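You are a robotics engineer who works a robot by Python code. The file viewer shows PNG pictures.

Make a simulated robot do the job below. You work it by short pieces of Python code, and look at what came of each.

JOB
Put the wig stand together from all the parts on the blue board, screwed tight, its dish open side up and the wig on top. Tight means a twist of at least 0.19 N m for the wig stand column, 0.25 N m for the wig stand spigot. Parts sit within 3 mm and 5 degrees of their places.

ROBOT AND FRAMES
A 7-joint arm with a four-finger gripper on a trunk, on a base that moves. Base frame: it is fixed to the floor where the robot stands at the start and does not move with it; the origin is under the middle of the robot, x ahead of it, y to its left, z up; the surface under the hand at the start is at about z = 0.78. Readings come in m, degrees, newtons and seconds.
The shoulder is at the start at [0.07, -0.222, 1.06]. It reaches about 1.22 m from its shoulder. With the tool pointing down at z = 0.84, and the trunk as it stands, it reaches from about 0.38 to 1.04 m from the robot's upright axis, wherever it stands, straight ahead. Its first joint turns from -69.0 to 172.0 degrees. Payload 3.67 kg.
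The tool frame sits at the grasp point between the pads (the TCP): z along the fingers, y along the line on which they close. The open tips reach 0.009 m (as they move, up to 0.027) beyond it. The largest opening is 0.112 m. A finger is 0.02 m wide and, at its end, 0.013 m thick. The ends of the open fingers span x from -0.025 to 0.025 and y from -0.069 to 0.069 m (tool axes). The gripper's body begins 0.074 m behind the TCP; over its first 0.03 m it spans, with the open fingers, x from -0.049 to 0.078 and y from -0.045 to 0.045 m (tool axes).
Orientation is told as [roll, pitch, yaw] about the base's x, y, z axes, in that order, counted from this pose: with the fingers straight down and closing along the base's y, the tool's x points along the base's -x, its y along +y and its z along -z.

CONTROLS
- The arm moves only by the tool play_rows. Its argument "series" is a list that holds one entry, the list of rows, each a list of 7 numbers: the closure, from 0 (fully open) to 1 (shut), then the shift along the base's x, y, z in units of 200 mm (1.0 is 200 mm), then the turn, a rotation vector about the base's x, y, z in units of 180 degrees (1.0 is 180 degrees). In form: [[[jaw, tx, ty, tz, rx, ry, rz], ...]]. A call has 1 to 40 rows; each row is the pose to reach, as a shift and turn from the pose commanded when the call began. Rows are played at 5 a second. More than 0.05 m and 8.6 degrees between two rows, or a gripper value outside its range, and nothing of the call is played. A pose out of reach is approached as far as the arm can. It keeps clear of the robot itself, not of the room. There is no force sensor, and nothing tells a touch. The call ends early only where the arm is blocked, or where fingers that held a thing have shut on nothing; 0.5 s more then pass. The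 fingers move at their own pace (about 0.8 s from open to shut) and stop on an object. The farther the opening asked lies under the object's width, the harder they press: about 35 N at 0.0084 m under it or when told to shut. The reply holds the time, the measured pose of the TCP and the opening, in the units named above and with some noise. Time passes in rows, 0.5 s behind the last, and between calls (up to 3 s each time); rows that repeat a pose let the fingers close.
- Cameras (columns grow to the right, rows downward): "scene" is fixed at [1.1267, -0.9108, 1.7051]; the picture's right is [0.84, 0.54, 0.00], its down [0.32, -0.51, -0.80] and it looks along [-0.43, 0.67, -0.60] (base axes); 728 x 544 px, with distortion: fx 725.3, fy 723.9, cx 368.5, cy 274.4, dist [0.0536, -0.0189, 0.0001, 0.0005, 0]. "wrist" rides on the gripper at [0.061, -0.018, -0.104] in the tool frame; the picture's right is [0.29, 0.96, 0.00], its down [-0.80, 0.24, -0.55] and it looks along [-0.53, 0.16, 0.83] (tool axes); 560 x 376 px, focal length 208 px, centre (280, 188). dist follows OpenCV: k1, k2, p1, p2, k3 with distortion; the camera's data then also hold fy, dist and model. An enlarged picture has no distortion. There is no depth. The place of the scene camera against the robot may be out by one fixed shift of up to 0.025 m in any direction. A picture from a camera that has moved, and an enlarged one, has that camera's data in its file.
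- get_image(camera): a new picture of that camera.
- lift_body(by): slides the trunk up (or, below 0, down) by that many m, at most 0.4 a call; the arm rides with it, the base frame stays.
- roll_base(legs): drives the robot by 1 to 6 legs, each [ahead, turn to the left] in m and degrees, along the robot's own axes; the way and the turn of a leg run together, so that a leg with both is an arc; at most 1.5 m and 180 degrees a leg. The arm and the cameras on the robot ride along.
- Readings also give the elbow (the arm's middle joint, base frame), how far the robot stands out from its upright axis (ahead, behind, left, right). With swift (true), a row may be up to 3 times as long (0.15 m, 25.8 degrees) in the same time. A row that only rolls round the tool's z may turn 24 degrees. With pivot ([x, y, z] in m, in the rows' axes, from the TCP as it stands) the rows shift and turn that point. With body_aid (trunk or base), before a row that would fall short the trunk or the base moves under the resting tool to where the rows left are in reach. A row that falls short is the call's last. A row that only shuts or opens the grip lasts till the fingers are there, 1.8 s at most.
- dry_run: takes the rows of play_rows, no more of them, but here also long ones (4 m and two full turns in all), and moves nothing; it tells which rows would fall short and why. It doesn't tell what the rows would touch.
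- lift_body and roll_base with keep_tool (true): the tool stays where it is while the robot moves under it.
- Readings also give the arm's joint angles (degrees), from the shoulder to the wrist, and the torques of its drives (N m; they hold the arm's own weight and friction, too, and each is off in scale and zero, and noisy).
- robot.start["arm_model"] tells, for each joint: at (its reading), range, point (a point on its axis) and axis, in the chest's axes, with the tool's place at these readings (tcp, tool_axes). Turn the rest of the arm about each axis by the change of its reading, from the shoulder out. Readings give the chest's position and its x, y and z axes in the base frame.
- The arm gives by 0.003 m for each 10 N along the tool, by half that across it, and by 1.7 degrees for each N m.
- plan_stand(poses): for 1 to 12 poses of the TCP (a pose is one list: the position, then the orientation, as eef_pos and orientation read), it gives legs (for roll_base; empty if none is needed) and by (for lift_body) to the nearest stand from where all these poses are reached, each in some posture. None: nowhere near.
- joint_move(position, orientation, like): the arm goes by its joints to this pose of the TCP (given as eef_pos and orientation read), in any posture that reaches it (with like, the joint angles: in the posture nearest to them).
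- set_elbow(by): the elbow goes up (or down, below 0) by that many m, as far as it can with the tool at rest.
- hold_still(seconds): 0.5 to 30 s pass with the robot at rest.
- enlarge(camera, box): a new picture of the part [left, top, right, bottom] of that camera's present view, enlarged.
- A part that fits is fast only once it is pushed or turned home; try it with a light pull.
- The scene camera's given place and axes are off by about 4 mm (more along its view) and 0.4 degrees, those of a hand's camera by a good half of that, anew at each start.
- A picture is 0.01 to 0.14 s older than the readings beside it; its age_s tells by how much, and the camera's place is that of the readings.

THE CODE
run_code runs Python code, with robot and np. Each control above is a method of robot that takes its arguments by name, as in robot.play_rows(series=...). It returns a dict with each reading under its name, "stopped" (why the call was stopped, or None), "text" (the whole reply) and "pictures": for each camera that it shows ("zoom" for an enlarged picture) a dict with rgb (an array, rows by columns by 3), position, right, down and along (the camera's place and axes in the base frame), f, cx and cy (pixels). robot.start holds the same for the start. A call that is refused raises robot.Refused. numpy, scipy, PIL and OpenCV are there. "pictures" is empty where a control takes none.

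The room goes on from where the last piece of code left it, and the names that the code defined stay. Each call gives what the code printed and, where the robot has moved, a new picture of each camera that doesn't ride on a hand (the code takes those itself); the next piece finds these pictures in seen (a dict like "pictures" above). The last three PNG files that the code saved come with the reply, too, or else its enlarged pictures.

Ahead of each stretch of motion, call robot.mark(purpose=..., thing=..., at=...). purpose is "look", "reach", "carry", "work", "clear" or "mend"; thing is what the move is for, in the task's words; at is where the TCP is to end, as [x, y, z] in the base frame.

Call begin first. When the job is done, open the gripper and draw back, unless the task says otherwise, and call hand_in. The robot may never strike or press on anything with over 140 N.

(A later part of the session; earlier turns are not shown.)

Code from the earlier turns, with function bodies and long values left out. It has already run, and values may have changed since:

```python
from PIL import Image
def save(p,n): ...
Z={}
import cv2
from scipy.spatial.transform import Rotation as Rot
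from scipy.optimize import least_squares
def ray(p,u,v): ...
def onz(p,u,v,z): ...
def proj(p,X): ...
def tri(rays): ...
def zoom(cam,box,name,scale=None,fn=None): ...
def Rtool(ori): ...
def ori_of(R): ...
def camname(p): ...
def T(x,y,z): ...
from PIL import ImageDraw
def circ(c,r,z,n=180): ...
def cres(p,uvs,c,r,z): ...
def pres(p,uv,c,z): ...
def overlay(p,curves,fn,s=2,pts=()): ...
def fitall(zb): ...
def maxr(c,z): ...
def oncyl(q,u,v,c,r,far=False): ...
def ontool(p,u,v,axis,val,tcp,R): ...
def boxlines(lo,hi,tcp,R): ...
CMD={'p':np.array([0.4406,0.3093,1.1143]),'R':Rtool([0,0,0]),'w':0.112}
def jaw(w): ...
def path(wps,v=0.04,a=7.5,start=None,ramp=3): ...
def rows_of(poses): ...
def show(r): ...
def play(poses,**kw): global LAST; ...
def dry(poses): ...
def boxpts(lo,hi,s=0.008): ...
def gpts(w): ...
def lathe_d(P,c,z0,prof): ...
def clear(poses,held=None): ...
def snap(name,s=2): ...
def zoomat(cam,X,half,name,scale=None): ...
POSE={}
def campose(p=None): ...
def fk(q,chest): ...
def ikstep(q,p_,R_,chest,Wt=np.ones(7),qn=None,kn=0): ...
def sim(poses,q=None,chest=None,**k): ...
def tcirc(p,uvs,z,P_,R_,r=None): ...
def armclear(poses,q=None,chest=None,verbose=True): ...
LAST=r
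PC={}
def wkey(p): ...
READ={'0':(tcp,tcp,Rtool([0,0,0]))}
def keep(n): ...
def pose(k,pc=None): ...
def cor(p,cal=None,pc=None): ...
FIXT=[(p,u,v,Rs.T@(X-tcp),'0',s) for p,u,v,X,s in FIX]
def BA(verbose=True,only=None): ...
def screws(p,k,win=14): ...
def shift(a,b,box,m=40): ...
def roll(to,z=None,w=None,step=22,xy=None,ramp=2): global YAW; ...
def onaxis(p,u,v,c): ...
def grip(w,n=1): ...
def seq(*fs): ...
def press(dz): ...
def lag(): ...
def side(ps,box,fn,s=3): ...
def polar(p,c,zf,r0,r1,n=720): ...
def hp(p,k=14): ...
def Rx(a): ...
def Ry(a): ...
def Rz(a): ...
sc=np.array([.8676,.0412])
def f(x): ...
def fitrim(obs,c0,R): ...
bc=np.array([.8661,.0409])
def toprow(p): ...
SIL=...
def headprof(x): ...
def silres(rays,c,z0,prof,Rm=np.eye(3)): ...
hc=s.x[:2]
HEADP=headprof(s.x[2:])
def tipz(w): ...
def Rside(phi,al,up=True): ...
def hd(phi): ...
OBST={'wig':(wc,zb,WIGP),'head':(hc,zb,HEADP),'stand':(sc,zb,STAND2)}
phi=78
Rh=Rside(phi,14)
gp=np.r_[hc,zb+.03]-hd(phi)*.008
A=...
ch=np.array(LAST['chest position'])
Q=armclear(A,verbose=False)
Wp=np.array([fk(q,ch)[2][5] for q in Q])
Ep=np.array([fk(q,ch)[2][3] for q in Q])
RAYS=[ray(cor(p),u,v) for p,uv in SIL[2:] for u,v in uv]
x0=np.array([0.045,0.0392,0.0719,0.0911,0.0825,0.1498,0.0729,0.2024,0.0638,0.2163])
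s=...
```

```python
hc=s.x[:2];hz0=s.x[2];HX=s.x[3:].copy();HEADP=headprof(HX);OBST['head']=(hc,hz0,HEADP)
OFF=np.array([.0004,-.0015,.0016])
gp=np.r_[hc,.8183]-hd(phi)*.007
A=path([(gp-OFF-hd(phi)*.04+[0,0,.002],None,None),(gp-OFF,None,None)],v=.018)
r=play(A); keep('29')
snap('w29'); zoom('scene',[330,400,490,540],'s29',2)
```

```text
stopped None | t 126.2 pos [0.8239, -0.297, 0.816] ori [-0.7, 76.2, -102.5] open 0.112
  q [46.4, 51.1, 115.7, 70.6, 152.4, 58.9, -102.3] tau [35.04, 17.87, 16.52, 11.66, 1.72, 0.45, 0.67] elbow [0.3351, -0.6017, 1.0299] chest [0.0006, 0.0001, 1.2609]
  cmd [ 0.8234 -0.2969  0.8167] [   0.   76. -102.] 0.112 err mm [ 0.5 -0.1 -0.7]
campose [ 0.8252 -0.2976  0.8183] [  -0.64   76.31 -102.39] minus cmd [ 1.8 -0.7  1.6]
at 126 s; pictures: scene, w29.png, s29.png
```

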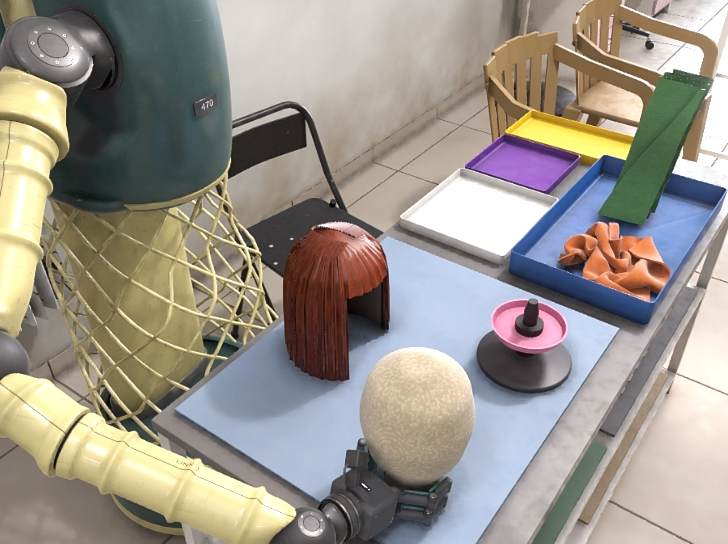

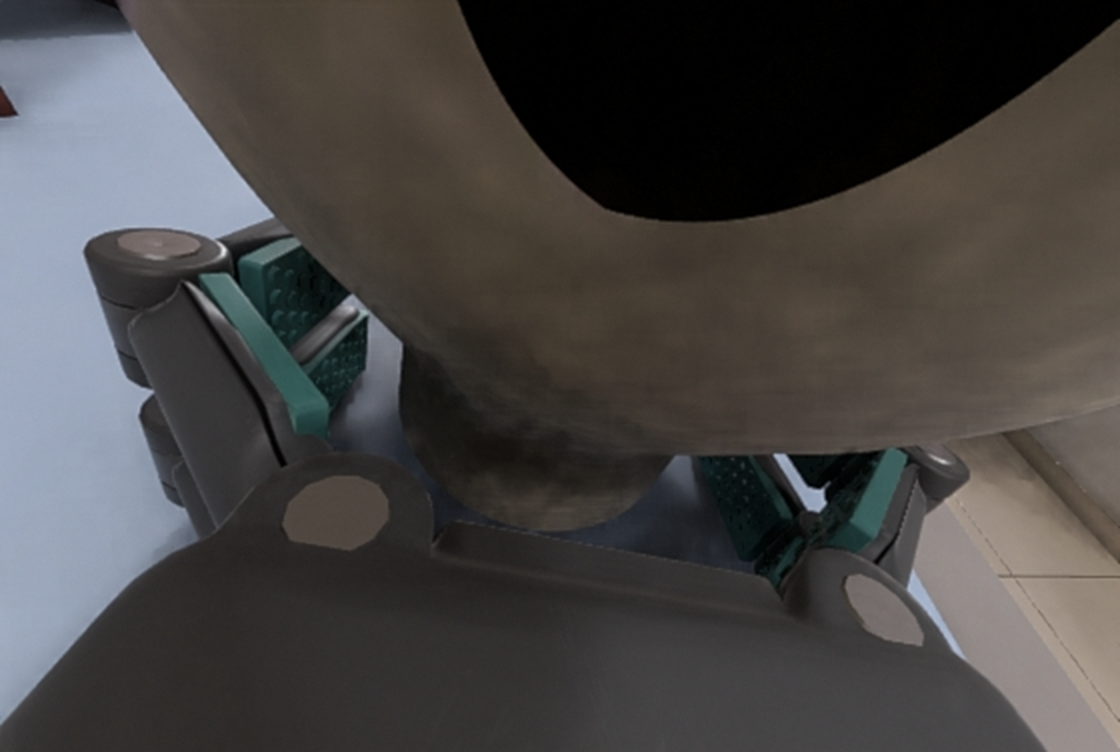

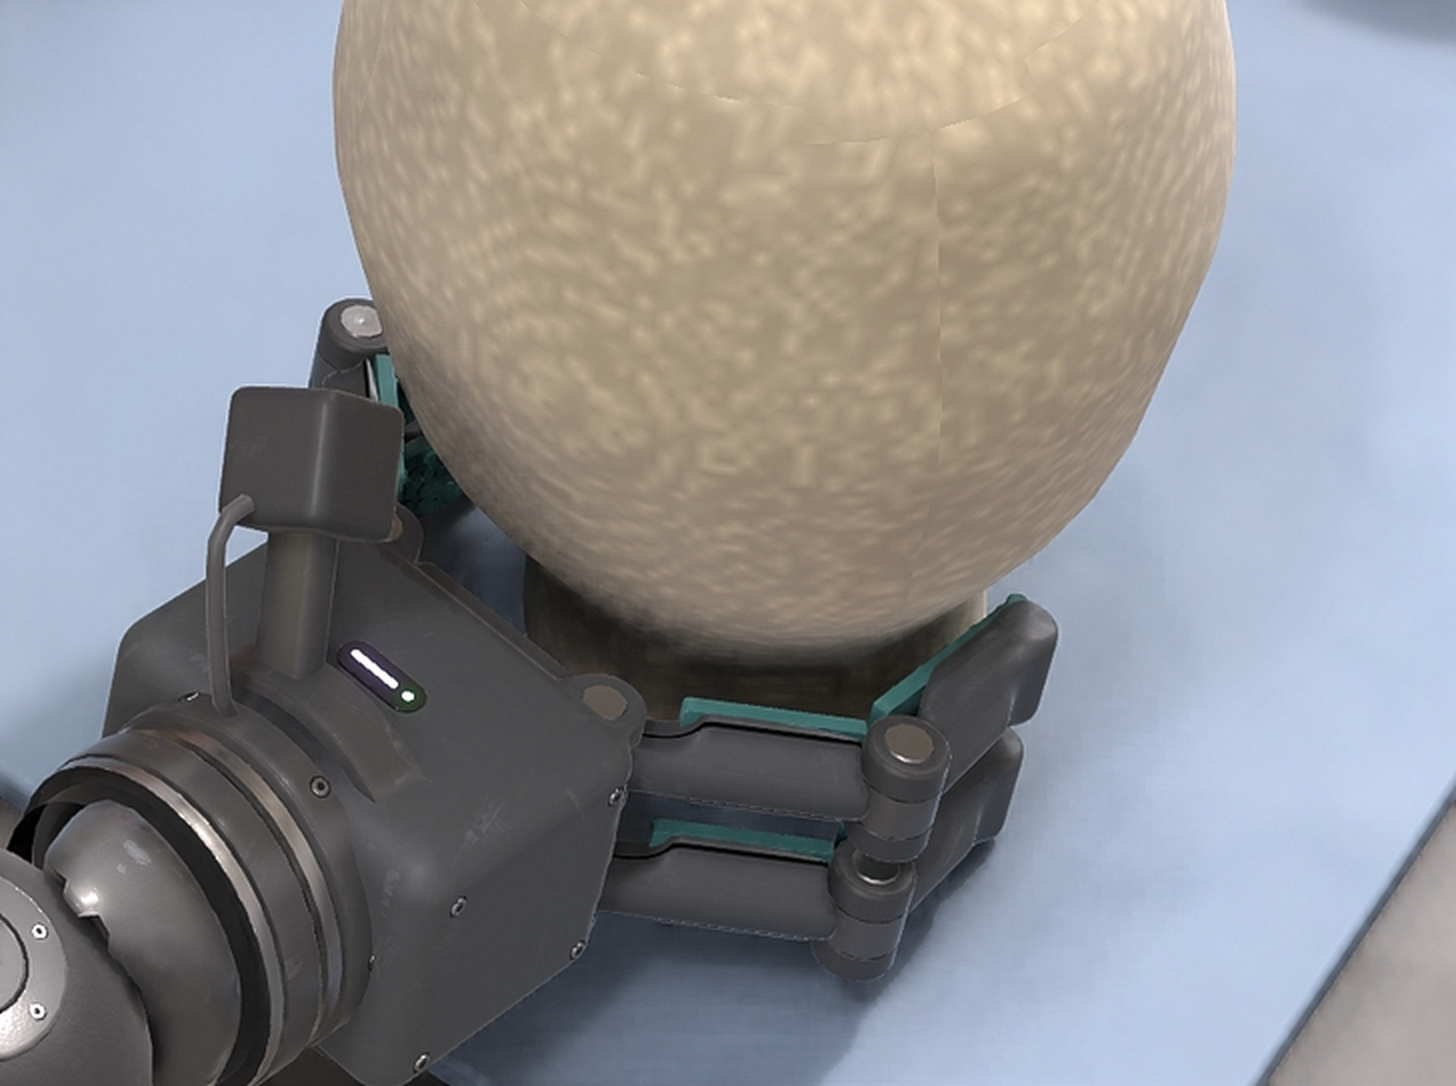

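```python
r=play([(CMD['p'].copy(),Rh,w) for w in (.106,.102,.098,.094)]); keep('30')
snap('w30'); zoom('scene',[330,400,490,540],'s30',2)
print(shift(Z['s29'],Z['s30'],(300,150,480,260)),shift(Z['s29'],Z['s30'],(300,20,480,100)))
```

```text
stopped stopped in row 4: the held thing left the tool; the commanded pose is now the measured one | t 128.6 pos [0.825, -0.299, 0.817] ori [-0.3, 76.4, -102.5] open 0.0941
  q [46.3, 51.2, 115.9, 70.6, 152.6, 58.8, -102.5] tau [35.44, 14.0, 16.41, 12.12, 2.22, 1.04, 0.63] elbow [0.3336, -0.6052, 1.0277] chest [0.0007, -0.0002, 1.2609]
  cmd [ 0.8234 -0.2969  0.8167] [   0.   76. -102.] 0.094 err mm [ 1.6 -2.1  0.3]
clock: 128.6
eef_pos: [0.825, -0.299, 0.817]
orientation: [-0.3, 76.4, -102.5]
opening: 0.0941
joint angles: [46.3, 51.2, 115.9, 70.6, 152.6, 58.8, -102.5]
joint torques: [35.44, 14.0, 16.41, 12.12, 2.22, 1.04, 0.63]
elbow: [0.3336, -0.6052, 1.0277]
joints allow a turn about the tool's z of: [280.0, -80.0]
trunk travel left (down, up): [-0.708, 0.132]
robot x, y, heading: [-0.001, -0.001, -0.0]
stands out: [0.888, 0.28, 0.3, 0.696]
chest position: [0.0007, -0.0002, 1.2609]
chest axes: [[1.0, 0.0001, -0.0003], [-0.0001, 1.0, 0.0009], [0.0003, -0.0009, 1.0]]
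stopped in row 4: the held thing left the tool; the commanded pose is now the measured one
Traceback (most recent call last):
  File "code58", line 2, in <module>
    r=play([(CMD['p'].copy(),Rh,w) for w in (.106,.102,.098,.094)]); keep('30')
  File "code13", line 43, in play
    print(r['text']); CMD['p'],CMD['R']=np.array(r['eef_pos']),Rtool(r['orientation']); raise RuntimeError('stopped')
                                                                                        ^^^^^^^^^^^^^^^^^^^^^^^^^^^^^
RuntimeError: stopped
at 129 s; pictures: scene
```

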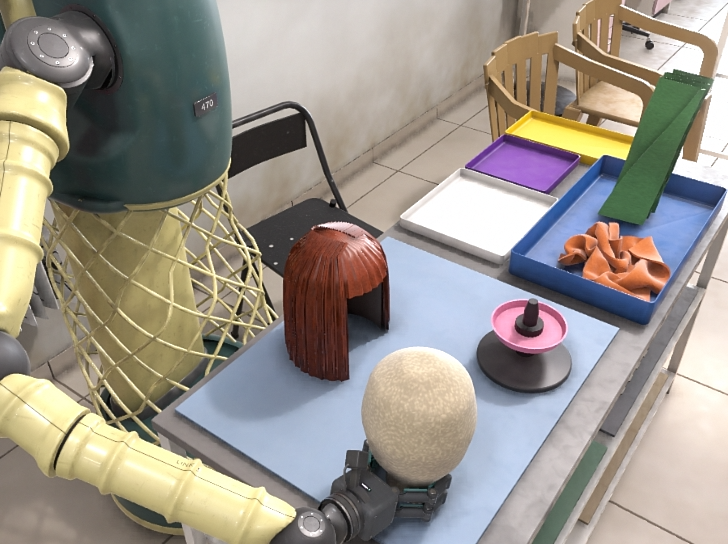

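```python
keep('30')
snap('w30'); zoom('scene',[330,400,490,540],'s30',2)
print(shift(Z['s29'],Z['s30'],(300,150,480,260)),shift(Z['s29'],Z['s30'],(300,20,480,100)))
zoom('scene',[345,340,490,440],'head_top30',2)
print(shift(Z['head_top'],Z['head_top30'],(280,120,450,250)))
```

```text
campose [ 0.8251 -0.2993  0.8186] [  -0.42   76.43 -102.5 ] minus cmd [ 0.1 -0.3  1.6]
[14.0455 -2.6879  0.9636] [13.4196 -3.6308  0.9819]
[11.8254 -3.942   0.9812]
at 129 s; pictures: w30.png, s30.png, head_top30.png
```

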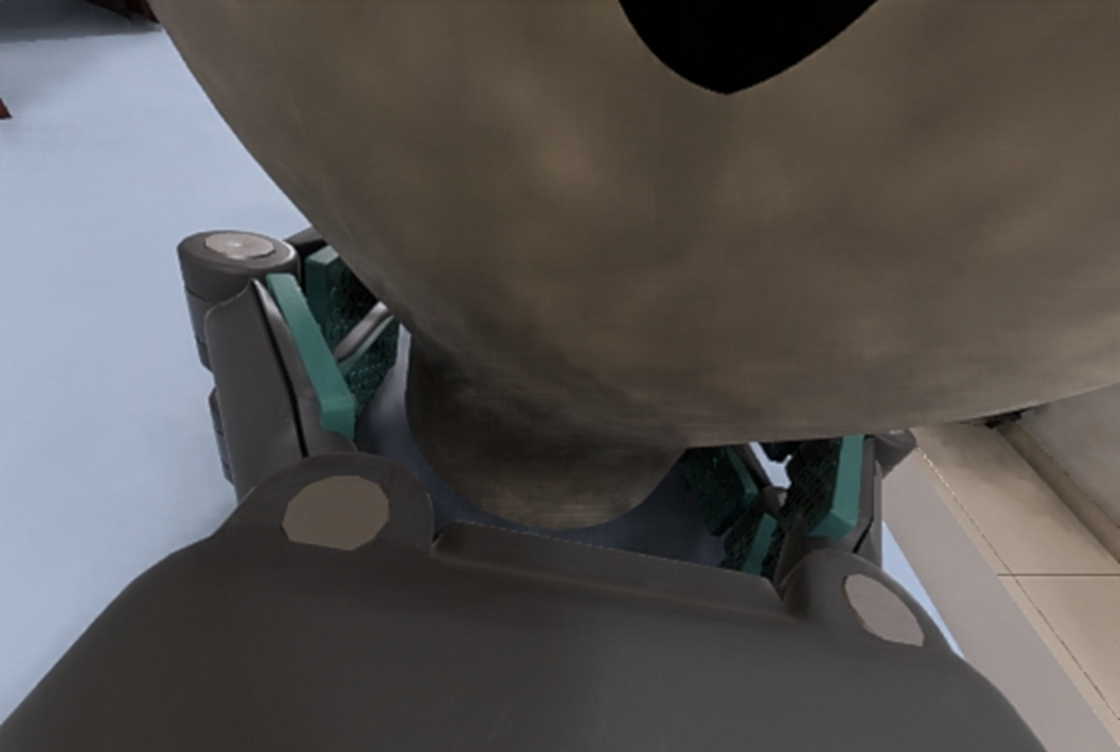

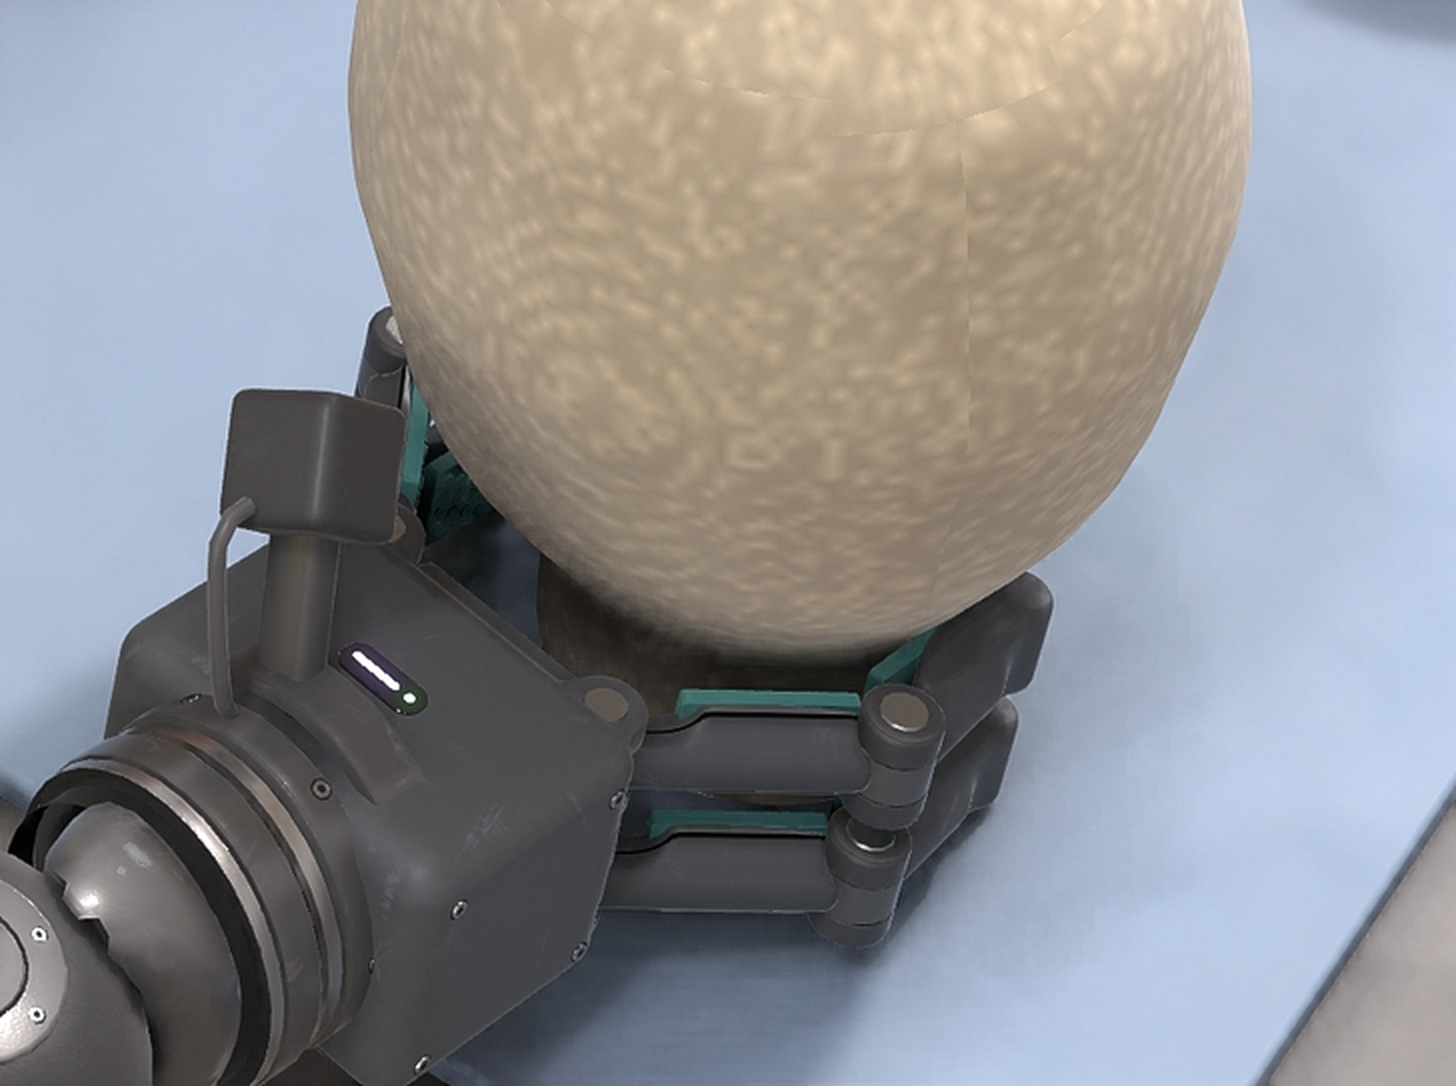

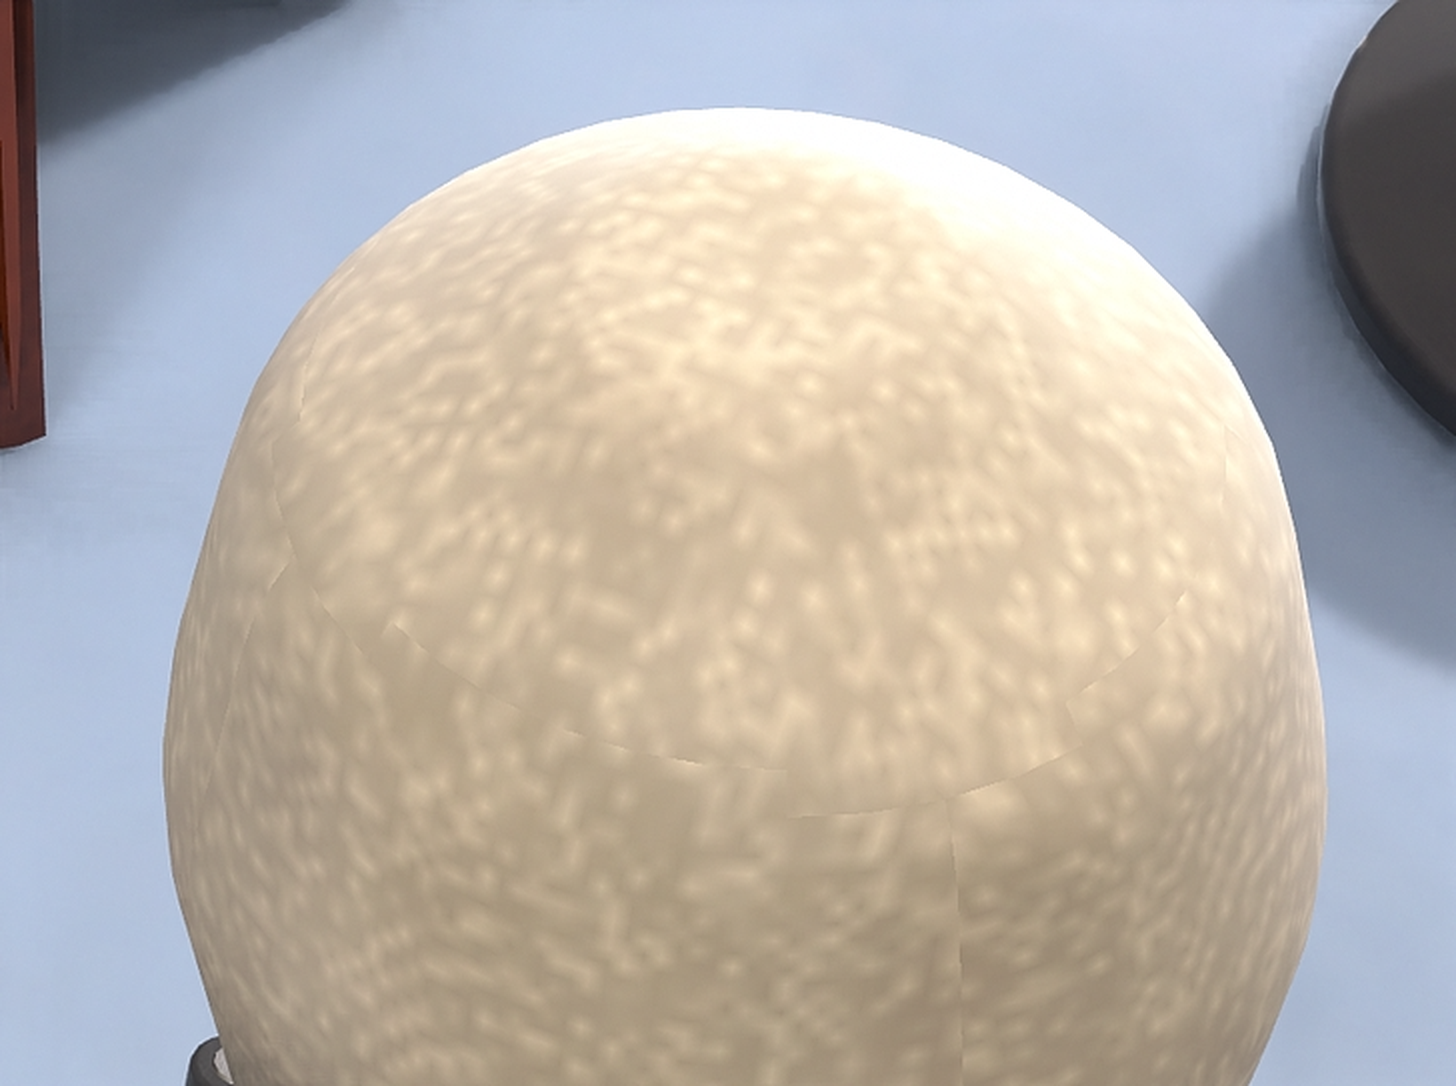

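```python
CMD['p']=np.array([.825,-.299,.8175]); CMD['R']=POSE['30'][1].copy()
r=play([(CMD['p'].copy(),CMD['R'],w) for w in (.087,.07)]); keep('31')
snap('w31'); zoom('scene',[330,400,490,540],'s31',2)
print(shift(Z['s29'],Z['s31'],(300,150,480,260)),shift(Z['s29'],Z['s31'],(300,20,480,100)))
```

```text
stopped None | t 129.3 pos [0.824, -0.2982, 0.8184] ori [0.6, 76.4, -101.7] open 0.0893
  q [46.1, 51.2, 116.0, 70.8, 152.7, 58.7, -102.7] tau [36.21, 15.11, 16.02, 12.09, 1.81, 0.13, 0.35] elbow [0.3343, -0.6054, 1.0274] chest [0.0005, -0.0001, 1.2609]
  cmd [ 0.825  -0.299   0.8175] [  -0.4   76.4 -102.5] 0.07 err mm [-1.   0.8  0.9]
campose [ 0.8236 -0.2981  0.8187] [   0.27   76.48 -101.89] minus cmd [-1.4  0.9  1.2]
[ 20.3335 -22.8767   0.9566] [ 23.2174 -25.2559   0.9859]
at 129 s; pictures: scene, w31.png, s31.png
```

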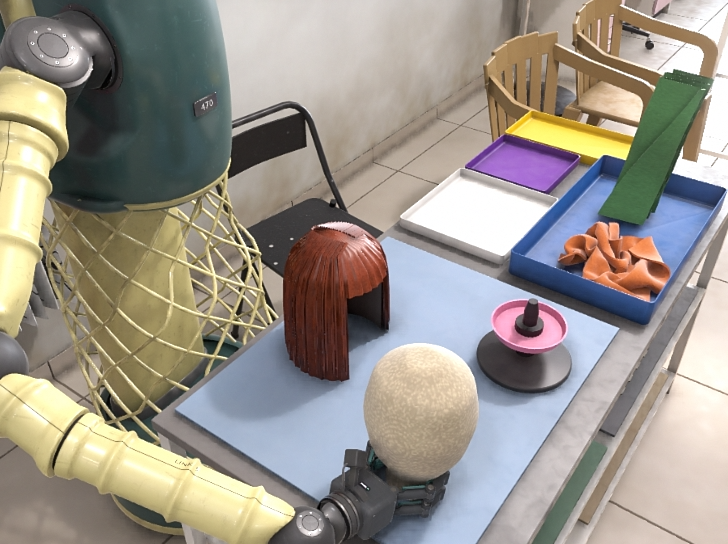

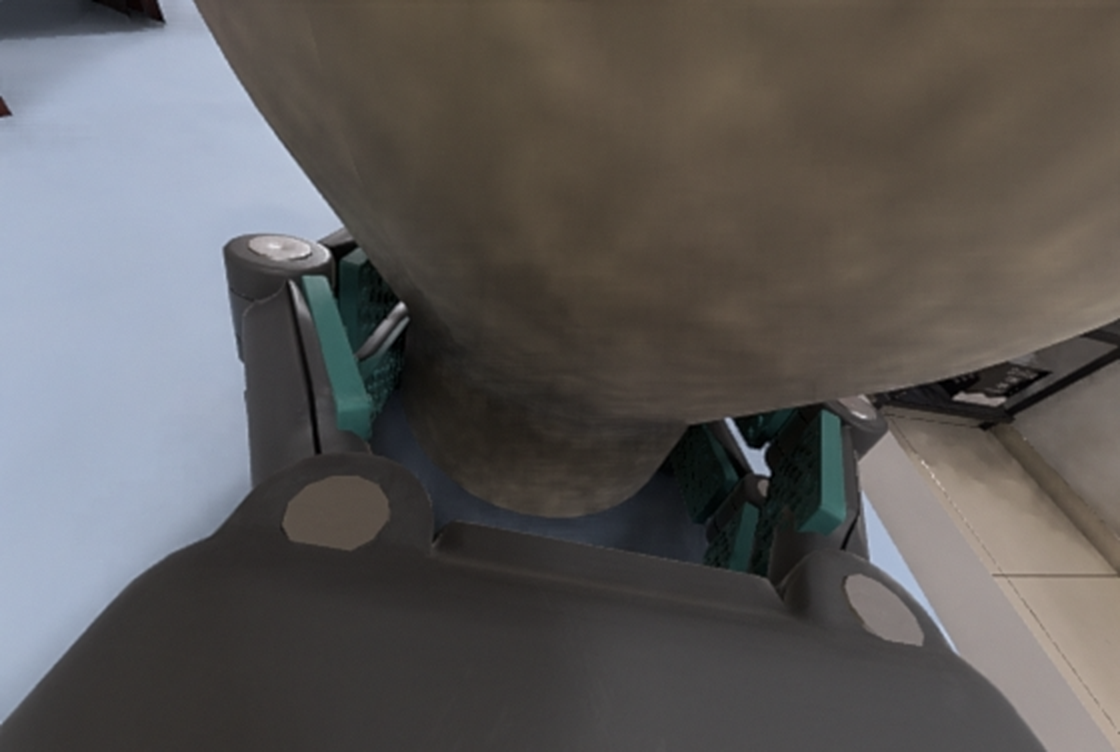

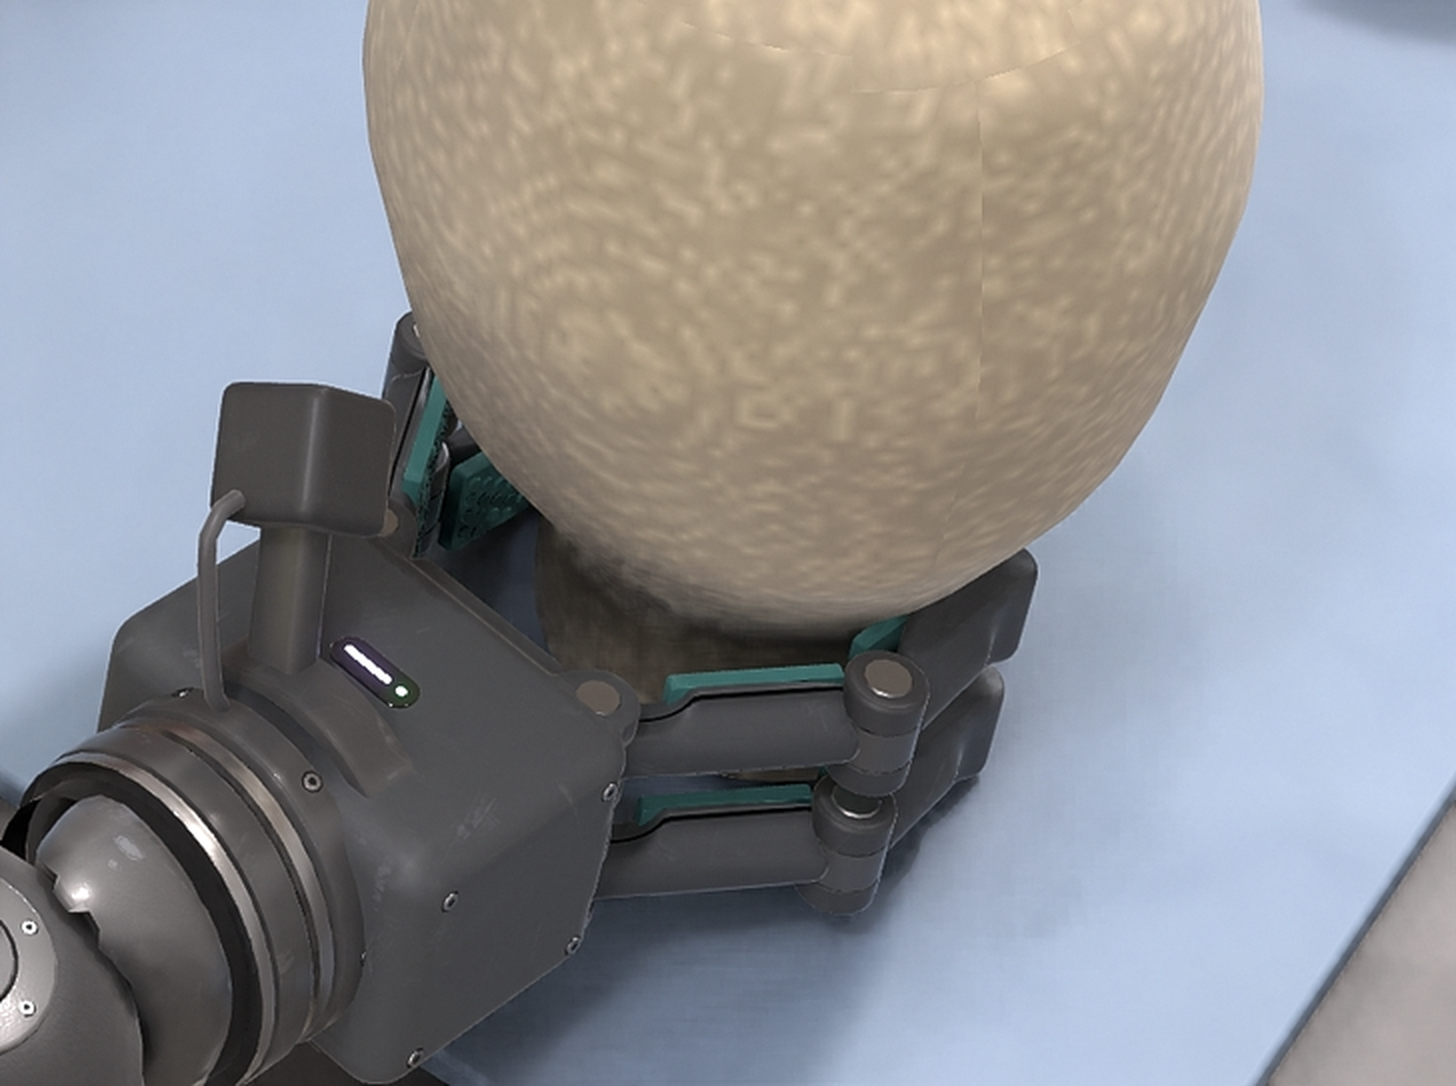

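```python
def edgepts(p,seed,excl=None,outer=lambda c:(c[:,2]-c[:,0]>8)&(c[:,0]>70),thr=-4,step=14,minG=45):
    im=cv2.GaussianBlur(p['rgb'],(0,0),.8).astype(int)
    m=((im[...,0]-im[...,2]>thr)&(im[...,1]>minG)).astype(np.uint8)
    m=cv2.morphologyEx(m,cv2.MORPH_OPEN,np.ones((5,5),np.uint8))
    n,lab=cv2.connectedComponents(m); m=(lab==lab[seed[1],seed[0]]).astype(np.uint8)
    c=max(cv2.findContours(m,cv2.RETR_EXTERNAL,cv2.CHAIN_APPROX_NONE)[0],key=len)[:,0,:].astype(float)
    t=np.roll(c,-4,0)-np.roll(c,4,0); nrm=np.stack([-t[:,1],t[:,0]],1); nrm/=np.linalg.norm(nrm,axis=1)[:,None]+1e-9
    H,W=m.shape; o=np.round(c+nrm*5).astype(int); i_=np.round(c-nrm*6).astype(int)
    ok=(c[:,0]>7)&(c[:,0]<W-8)&(c[:,1]>7)&(c[:,1]<H-8)
    c,o,i_,nrm=c[ok],o[ok],i_[ok],nrm[ok]; ci=im[i_[:,1],i_[:,0]]
    ok=outer(im[o[:,1],o[:,0]])&((ci[:,0]-ci[:,2]>9)|(ci[:,0]>235))
    return (c+nrm*.5+.5)[ok][::step]
def fithead(obs,c0,prof=None,verbose=True):
    prof=prof or HEADP
    rays=[ray(cor(p),u,v) for p,uv in obs for u,v in uv]
    f=lambda x:silres(rays,c0[:2]+x[:2]-1,c0[2]+x[2]-1,prof,Rot.from_rotvec([(x[3]-1)*10,(x[4]-1)*10,0]).as_matrix())
    s=least_squares(f,np.ones(5),diff_step=2e-4,x_scale=.001,loss='soft_l1',f_scale=.0005)
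    c=c0+s.x[:3]-1;Rm=Rot.from_rotvec([(s.x[3]-1)*10,(s.x[4]-1)*10,0]).as_matrix()
    if verbose: print('bottom',c,'axis',Rm[:,2],'tilt',np.degrees(np.arccos(Rm[2,2])).round(2),'n',len(rays),'rms',(np.sqrt((s.fun**2).mean())*1e3).round(2),'max',(np.abs(s.fun).max()*1e3).round(1))
    return c,Rm
def drawlathe(p,c,Rm,prof,fn,uv=None,s=2):
    overlay(p,[circ((0,0),r,h_)@Rm.T+c for h_,r in prof if r>0],fn,s)
    if uv is not None:
        im=Image.open(fn);d=ImageDraw.Draw(im)
        for u,v in np.array(uv)*s: d.ellipse([u-2,v-2,u+2,v+2],fill=(255,0,0))
        im.save(fn)
c31,Rm31=fithead([(Z['s31'],edgepts(Z['s31'],(400,150),minG=100)),(Z['w31'],np.array([(196,3),(235,80),(290,158),(350,232),(440,470),(490,504),(560,518),(620,503),(665,460),(690,424),(800,408),(900,388),(1000,358),(1115,320)])/2)],np.r_[hc,hz0])
P_,R_=pose('31');print(R_.T@(c31-P_),R_.T@Rm31[:,2])
robot.mark(purpose='carry',thing='wig stand head',at=[.865,.03,.91])
r=play(path([(CMD['p']+[0,0,.04],None,0.07)],v=.012,ramp=4)); keep('32')
snap('w32'); zoom('scene',[310,315,540,515],'s32',2)
print(shift(Z['w31'],Z['w32'],(230,30,420,170),20))
```

```text
bottom [ 0.8263 -0.2872  0.792 ] axis [0.0026 0.0252 0.9997] tilt 1.45 n 45 rms 0.56 max 1.5
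[-0.0234  0.0003  0.0171] [ 0.9779 -0.0016 -0.2091]
stopped None | t 131.2 pos [0.8241, -0.2976, 0.8579] ori [0.7, 76.0, -101.6] open 0.0893
  q [48.0, 53.6, 115.9, 74.8, 152.0, 57.2, -99.2] tau [41.06, 16.8, 20.65, 11.94, 3.07, 0.63, 0.49] elbow [0.3317, -0.6176, 1.0473] chest [0.001, -0.0004, 1.2609]
  cmd [ 0.825  -0.299   0.8575] [  -0.4   76.4 -102.5] 0.07 err mm [-0.9  1.4  0.4]
campose [ 0.8236 -0.2984  0.858 ] [   0.63   76.01 -101.68] minus cmd [-1.4  0.6  0.5]
[-0.2539  0.1518  0.9892]
at 131 s; pictures: scene, w32.png, s32.png
```

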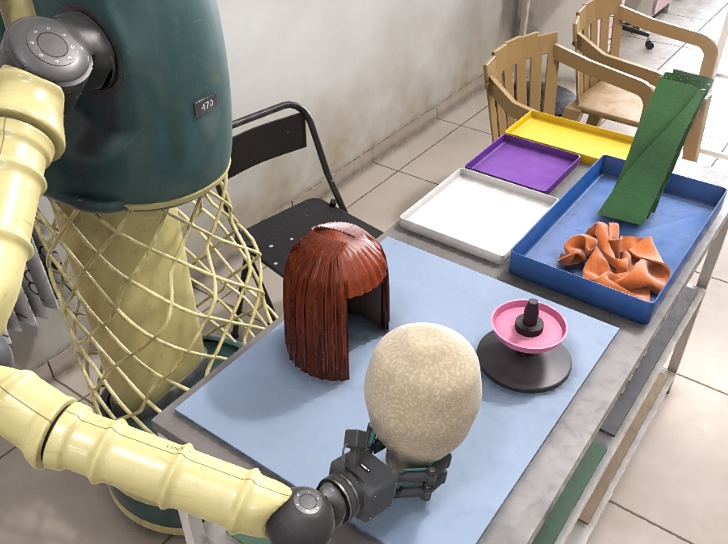

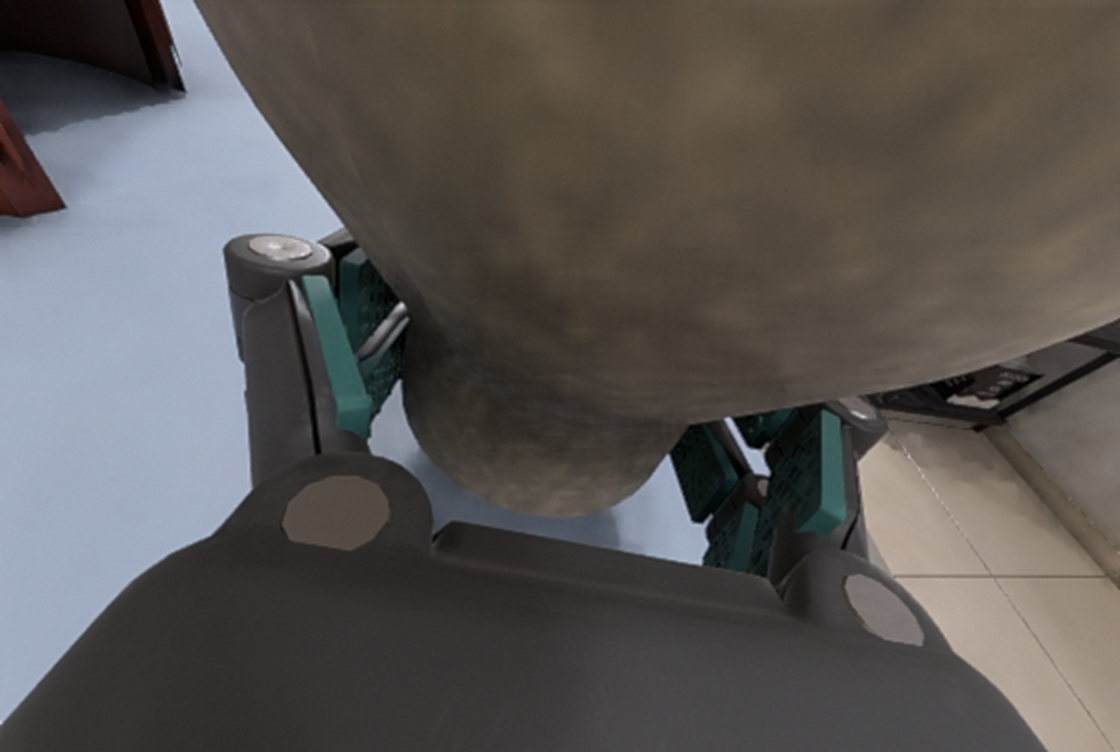

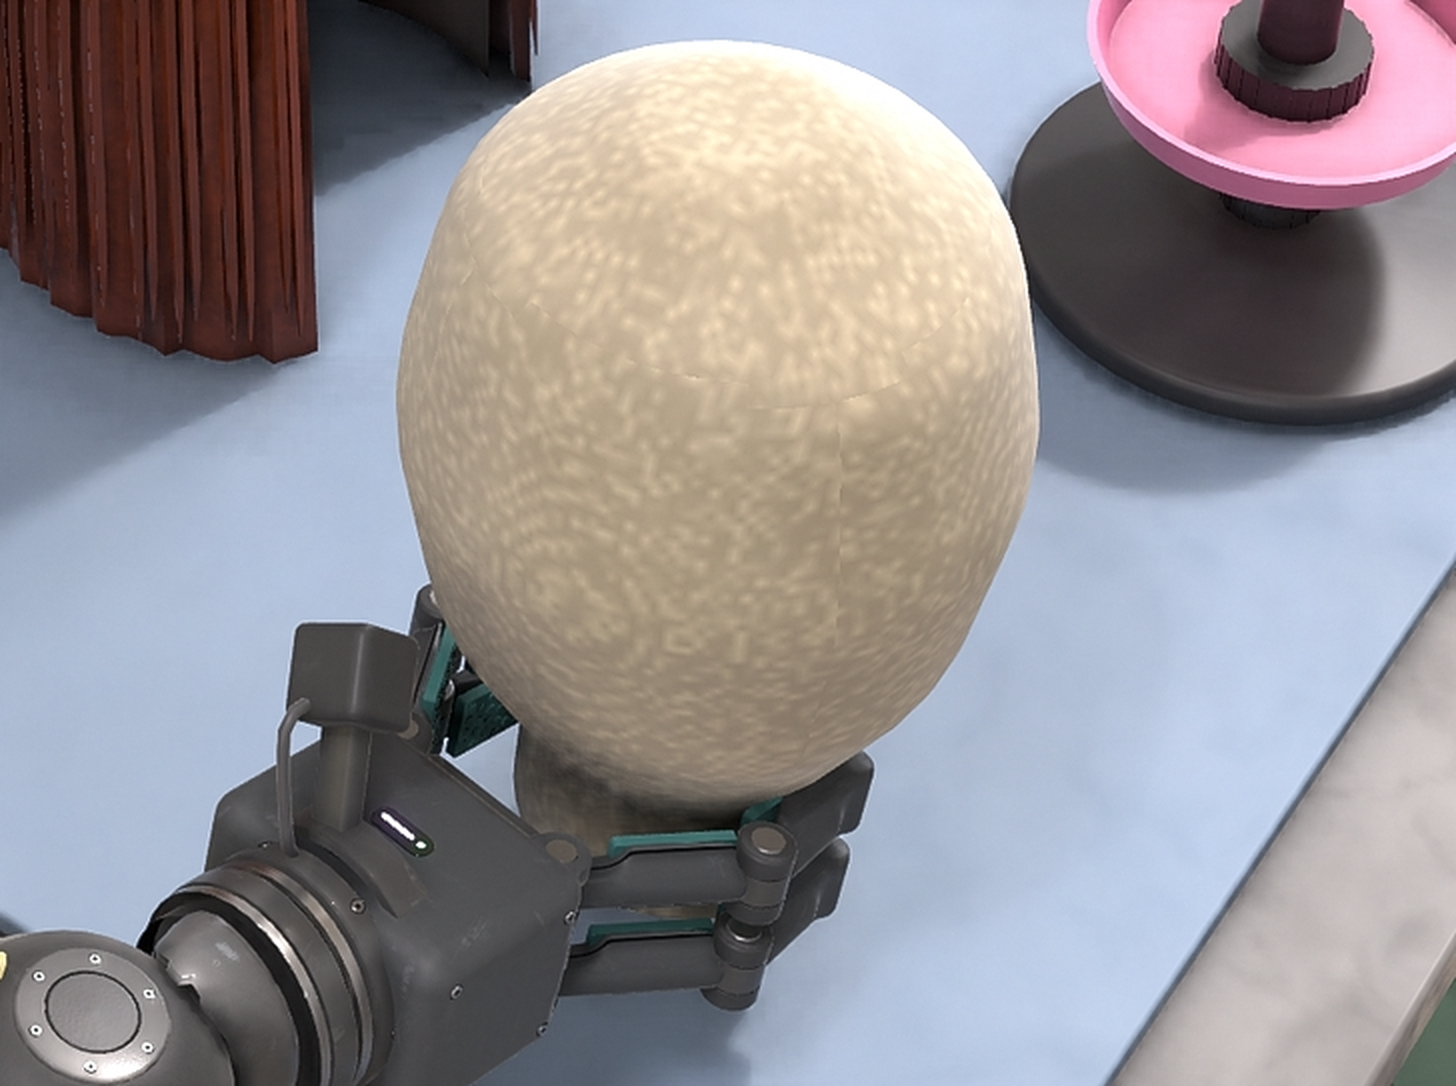

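```python
WSIL=np.array([(196,3),(235,80),(290,158),(350,232),(403,400),(412,432),(440,470),(490,504),(560,518),(620,503),(665,460),(690,424),(800,408),(900,388),(1000,358),(1115,320)])/2
for k in ('29','30','31','32'): PC[k]=np.r_[(READ[k][0]-POSE[k][0])*.7,0,0,0]
uv=edgepts(Z['s32'],(360,200),minG=100)
c32,Rm32=fithead([(Z['s32'],uv),(Z['w32'],WSIL)],c31+[0,0,.04])
P_,R_=pose('32');HT=R_.T@(c32-P_);HA=R_.T@Rm32[:,2];print(HT,HA)
def align(a,b): 
    v=np.cross(a,b); return Rot.from_rotvec(v/np.linalg.norm(v)*np.arccos(np.clip(a@b,-1,1))).as_matrix()
dR=align(Rm32[:,2],np.array([0,0,1.]))
sc=np.array([.8673,.0411])
Pt=np.r_[sc,.946]-dR@R_@HT
tg=CMD['p']+(Pt-P_);Rt=dR@CMD['R'];print(Pt,tg,ori_of(Rt))
del OBST['head']
A=path([(CMD['p']+[.006,.05,.06],Rt,None),(tg+[-.018,-.14,0],None,None),(tg,None,None)],v=.03,ramp=6)
HELD=np.vstack([circ((0,0),r,h_,24) for h_,r in HEADP])@(R_.T@Rm32).T+HT
clear(A,HELD);armclear(A)
r=play(A); keep('33')
snap('w33'); zoom('scene',[435,165,645,390],'s33',2)
print(shift(Z['w32'],Z['w33'],(230,30,420,170),20))
```

```text
bottom [ 0.8266 -0.2866  0.8296] axis [0.0039 0.0331 0.9994] tilt 1.91 n 67 rms 0.5 max 1.4
[-0.0247  0.0002  0.018 ] [ 0.9778 -0.0006 -0.2094]
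[0.8645 0.029  0.974 ] [0.8656 0.0278 0.9735] [  -1.3642   78.3296 -103.4219]
18 rows; clearance {'wig': (np.float64(138.1), 10), 'stand': (np.float64(17.4), 17), 'board': (np.float64(43.4), 0)}
 arm {'wig': (109, 17), 'stand': (171, 17), 'table': (98, 2)} q [ 62.  37. 106.  85. 142.  33. -78.] margin [108.  60.  31.  57.  12.  57.  73.] elbow [ 0.46 -0.5   1.06]
stopped None | t 135.9 pos [0.8639, 0.0285, 0.9746] ori [-1.3, 78.2, -103.2] open 0.0893
  q [61.7, 36.5, 106.2, 85.0, 141.0, 32.9, -77.3] tau [48.18, 3.06, 22.23, 13.14, 1.86, -0.49, 0.41] elbow [0.4611, -0.5042, 1.062] chest [0.0017, 0.0007, 1.261]
  cmd [0.8656 0.0278 0.9735] [  -1.4   78.3 -103.4] 0.07 err mm [-1.7  0.7  1.1]
campose [0.8638 0.029  0.9757] [  -1.09   78.22 -103.01] minus cmd [-1.7  1.2  2.2]
[-0.1254 -0.1616  0.9795]
at 136 s; pictures: scene, w33.png, s33.png
```

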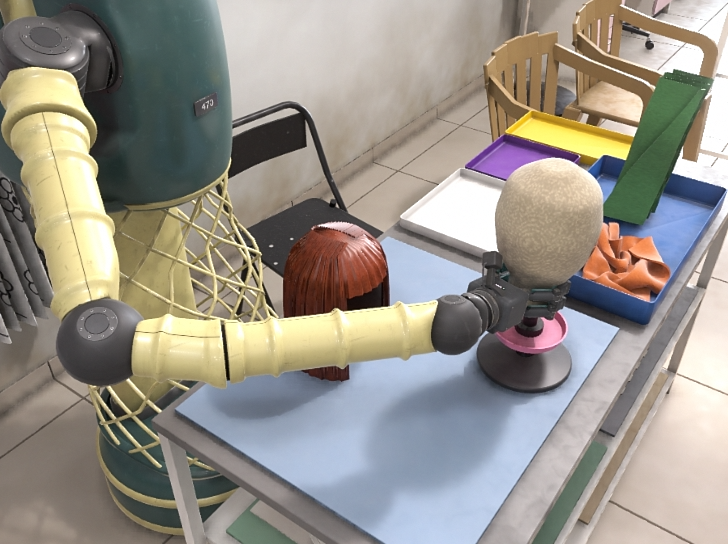

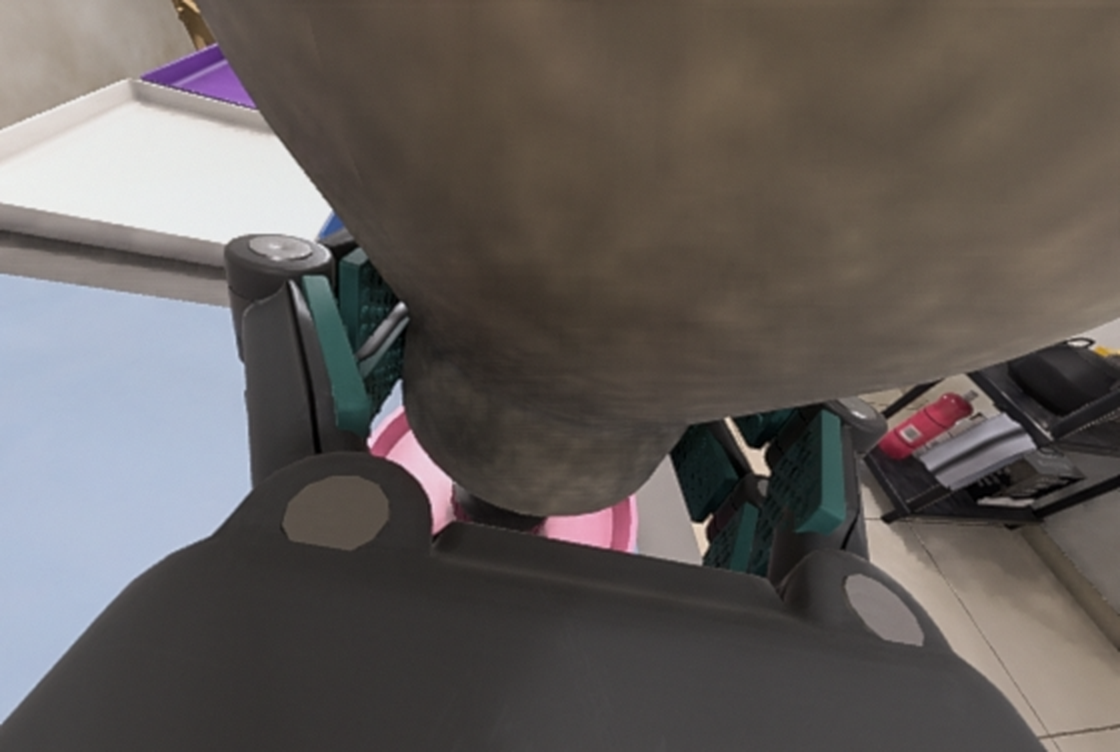

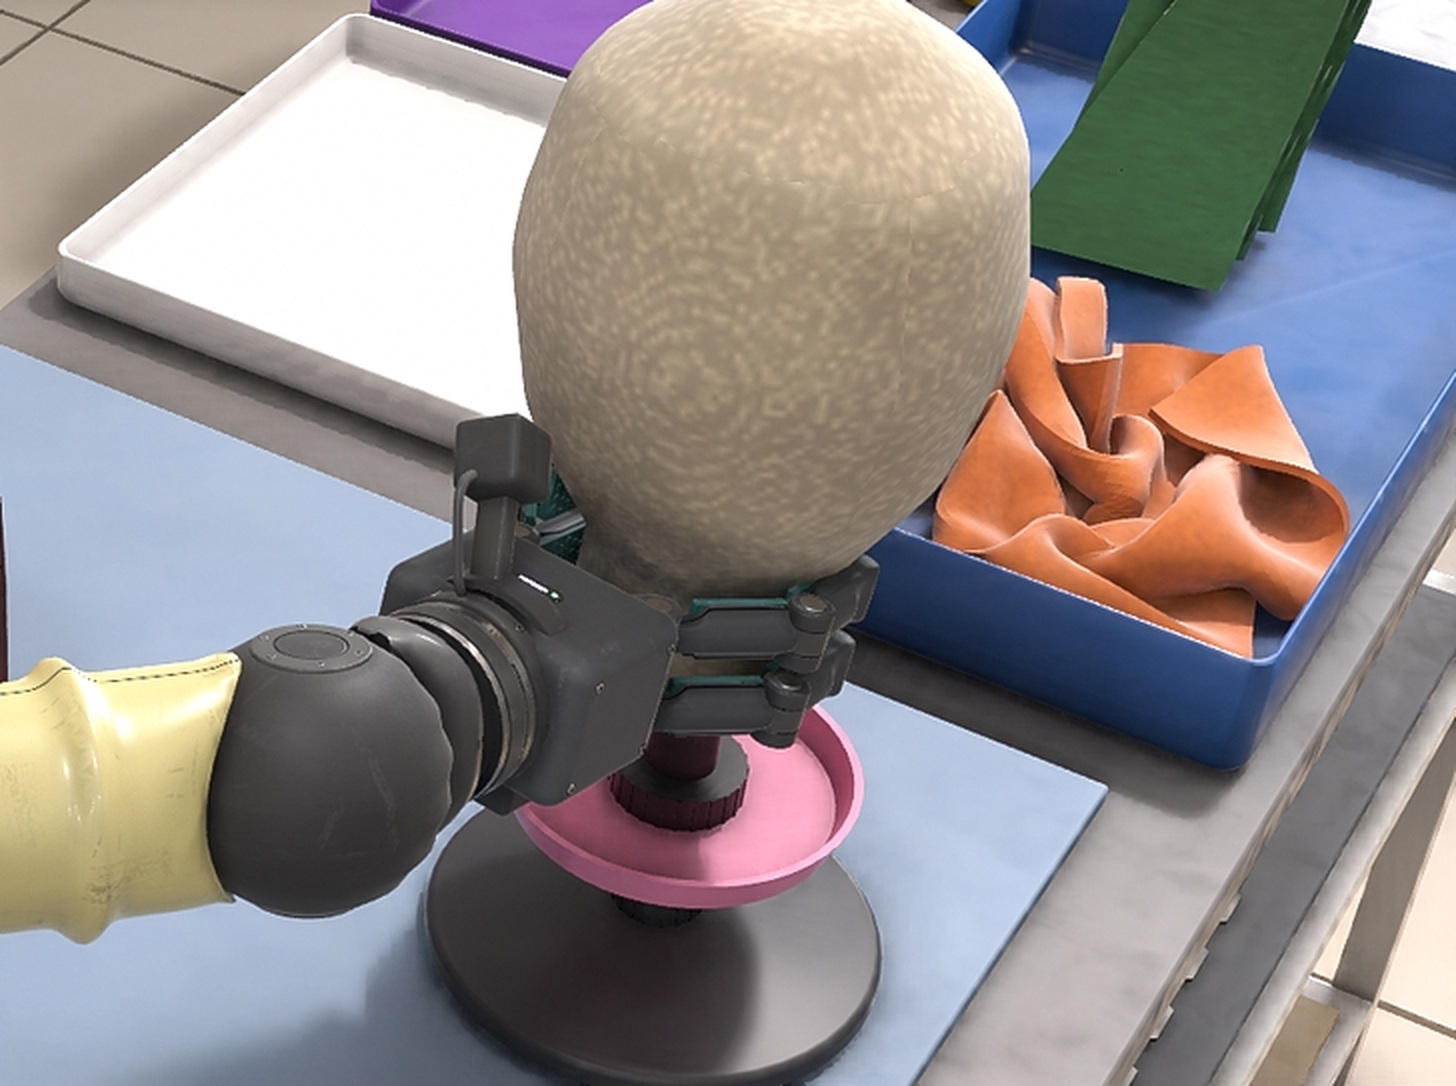

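```python
PC['33']=np.r_[(READ['33'][0]-POSE['33'][0])*.7,0,0,0]
P_,R_=pose('33');print(P_+R_@HT,R_@HA)
c33,Rm33=fithead([(Z['s33'],np.array([(650,2),(600,38),(567,78),(535,160),(513,255),(519,335),(530,415),(912,2),(965,42),(1010,98),(1029,160),(1030,270),(1008,355),(960,453),(900,523),(860,556)])/2),(Z['w33'],WSIL)],P_+R_@HT)
s=least_squares(lambda c:cres(Z['w33'],np.array([(370,440),(385,422),(403,407),(636,500),(638,525),(635,550)])/2,c,.066,.8785),sc);print(s.x,s.fun)
```

```text
[0.8665 0.0409 0.947 ] [ 0.0022 -0.006   1.    ]
bottom [0.8666 0.0406 0.9476] axis [0.0042 0.0007 1.    ] tilt 0.25 n 32 rms 0.64 max 3.0
[0.8673 0.0411] [ 0.0001  0.     -0.0001  0.0001  0.     -0.0001]
at 136 s; pictures: none, as the robot has not moved
```

```python
p0=CMD['p']+[.0007,-.0003,0]
r=play(path([(p0-[0,0,.045],None,None)],v=.012,ramp=2)); keep('34')
snap('w34'); sh=shift(Z['w33'],Z['w34'],(230,30,420,170),20);print(sh)
if r['eef_pos'][2]-CMD['p'][2]<.003 and np.abs(sh[:2]).max()<4:
    r=play(path([(p0-[0,0,.0675],None,None)],v=.007,ramp=2)); keep('35')
snap('w35'); zoom('scene',[435,175,645,390],'s35',2);print(shift(Z['w33'],Z['w35'],(230,30,420,170),20))
```

```text
stopped None | t 137.3 pos [0.8657, 0.0301, 0.9288] ori [-1.3, 78.3, -103.0] open 0.0893
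  q [57.8, 34.8, 108.1, 81.9, 141.2, 34.4, -81.6] tau [47.59, 4.93, 21.5, 13.1, 1.77, -0.29, 0.55] elbow [0.4545, -0.4878, 1.0338] chest [0.0017, 0.0009, 1.261]
  cmd [0.8663 0.0275 0.9285] [  -1.4   78.3 -103.4] 0.07 err mm [-0.6  2.6  0.3]
campose [0.8658 0.0298 0.9313] [  -1.46   78.45 -103.3 ] minus cmd [-0.5  2.3  2.8]
[-0.0943  0.0737  0.9919]
stopped None | t 138.7 pos [0.8658, 0.0305, 0.9069] ori [0.0, 78.5, -102.0] open 0.0893
  q [56.0, 34.0, 109.0, 80.4, 141.2, 35.0, -83.8] tau [43.07, 4.72, 19.29, 12.81, 1.55, 0.37, 0.47] elbow [0.4468, -0.4846, 1.021] chest [0.0014, 0.0009, 1.2611]
  cmd [0.8663 0.0275 0.906 ] [  -1.4   78.3 -103.4] 0.07 err mm [-0.5  3.   0.9]
campose [0.8665 0.0296 0.9098] [   0.26   78.53 -101.6 ] minus cmd [0.2 2.1 3.8]
[-0.1421  0.0867  0.9897]
at 139 s; pictures: scene, w34.png, w35.png, s35.png
```

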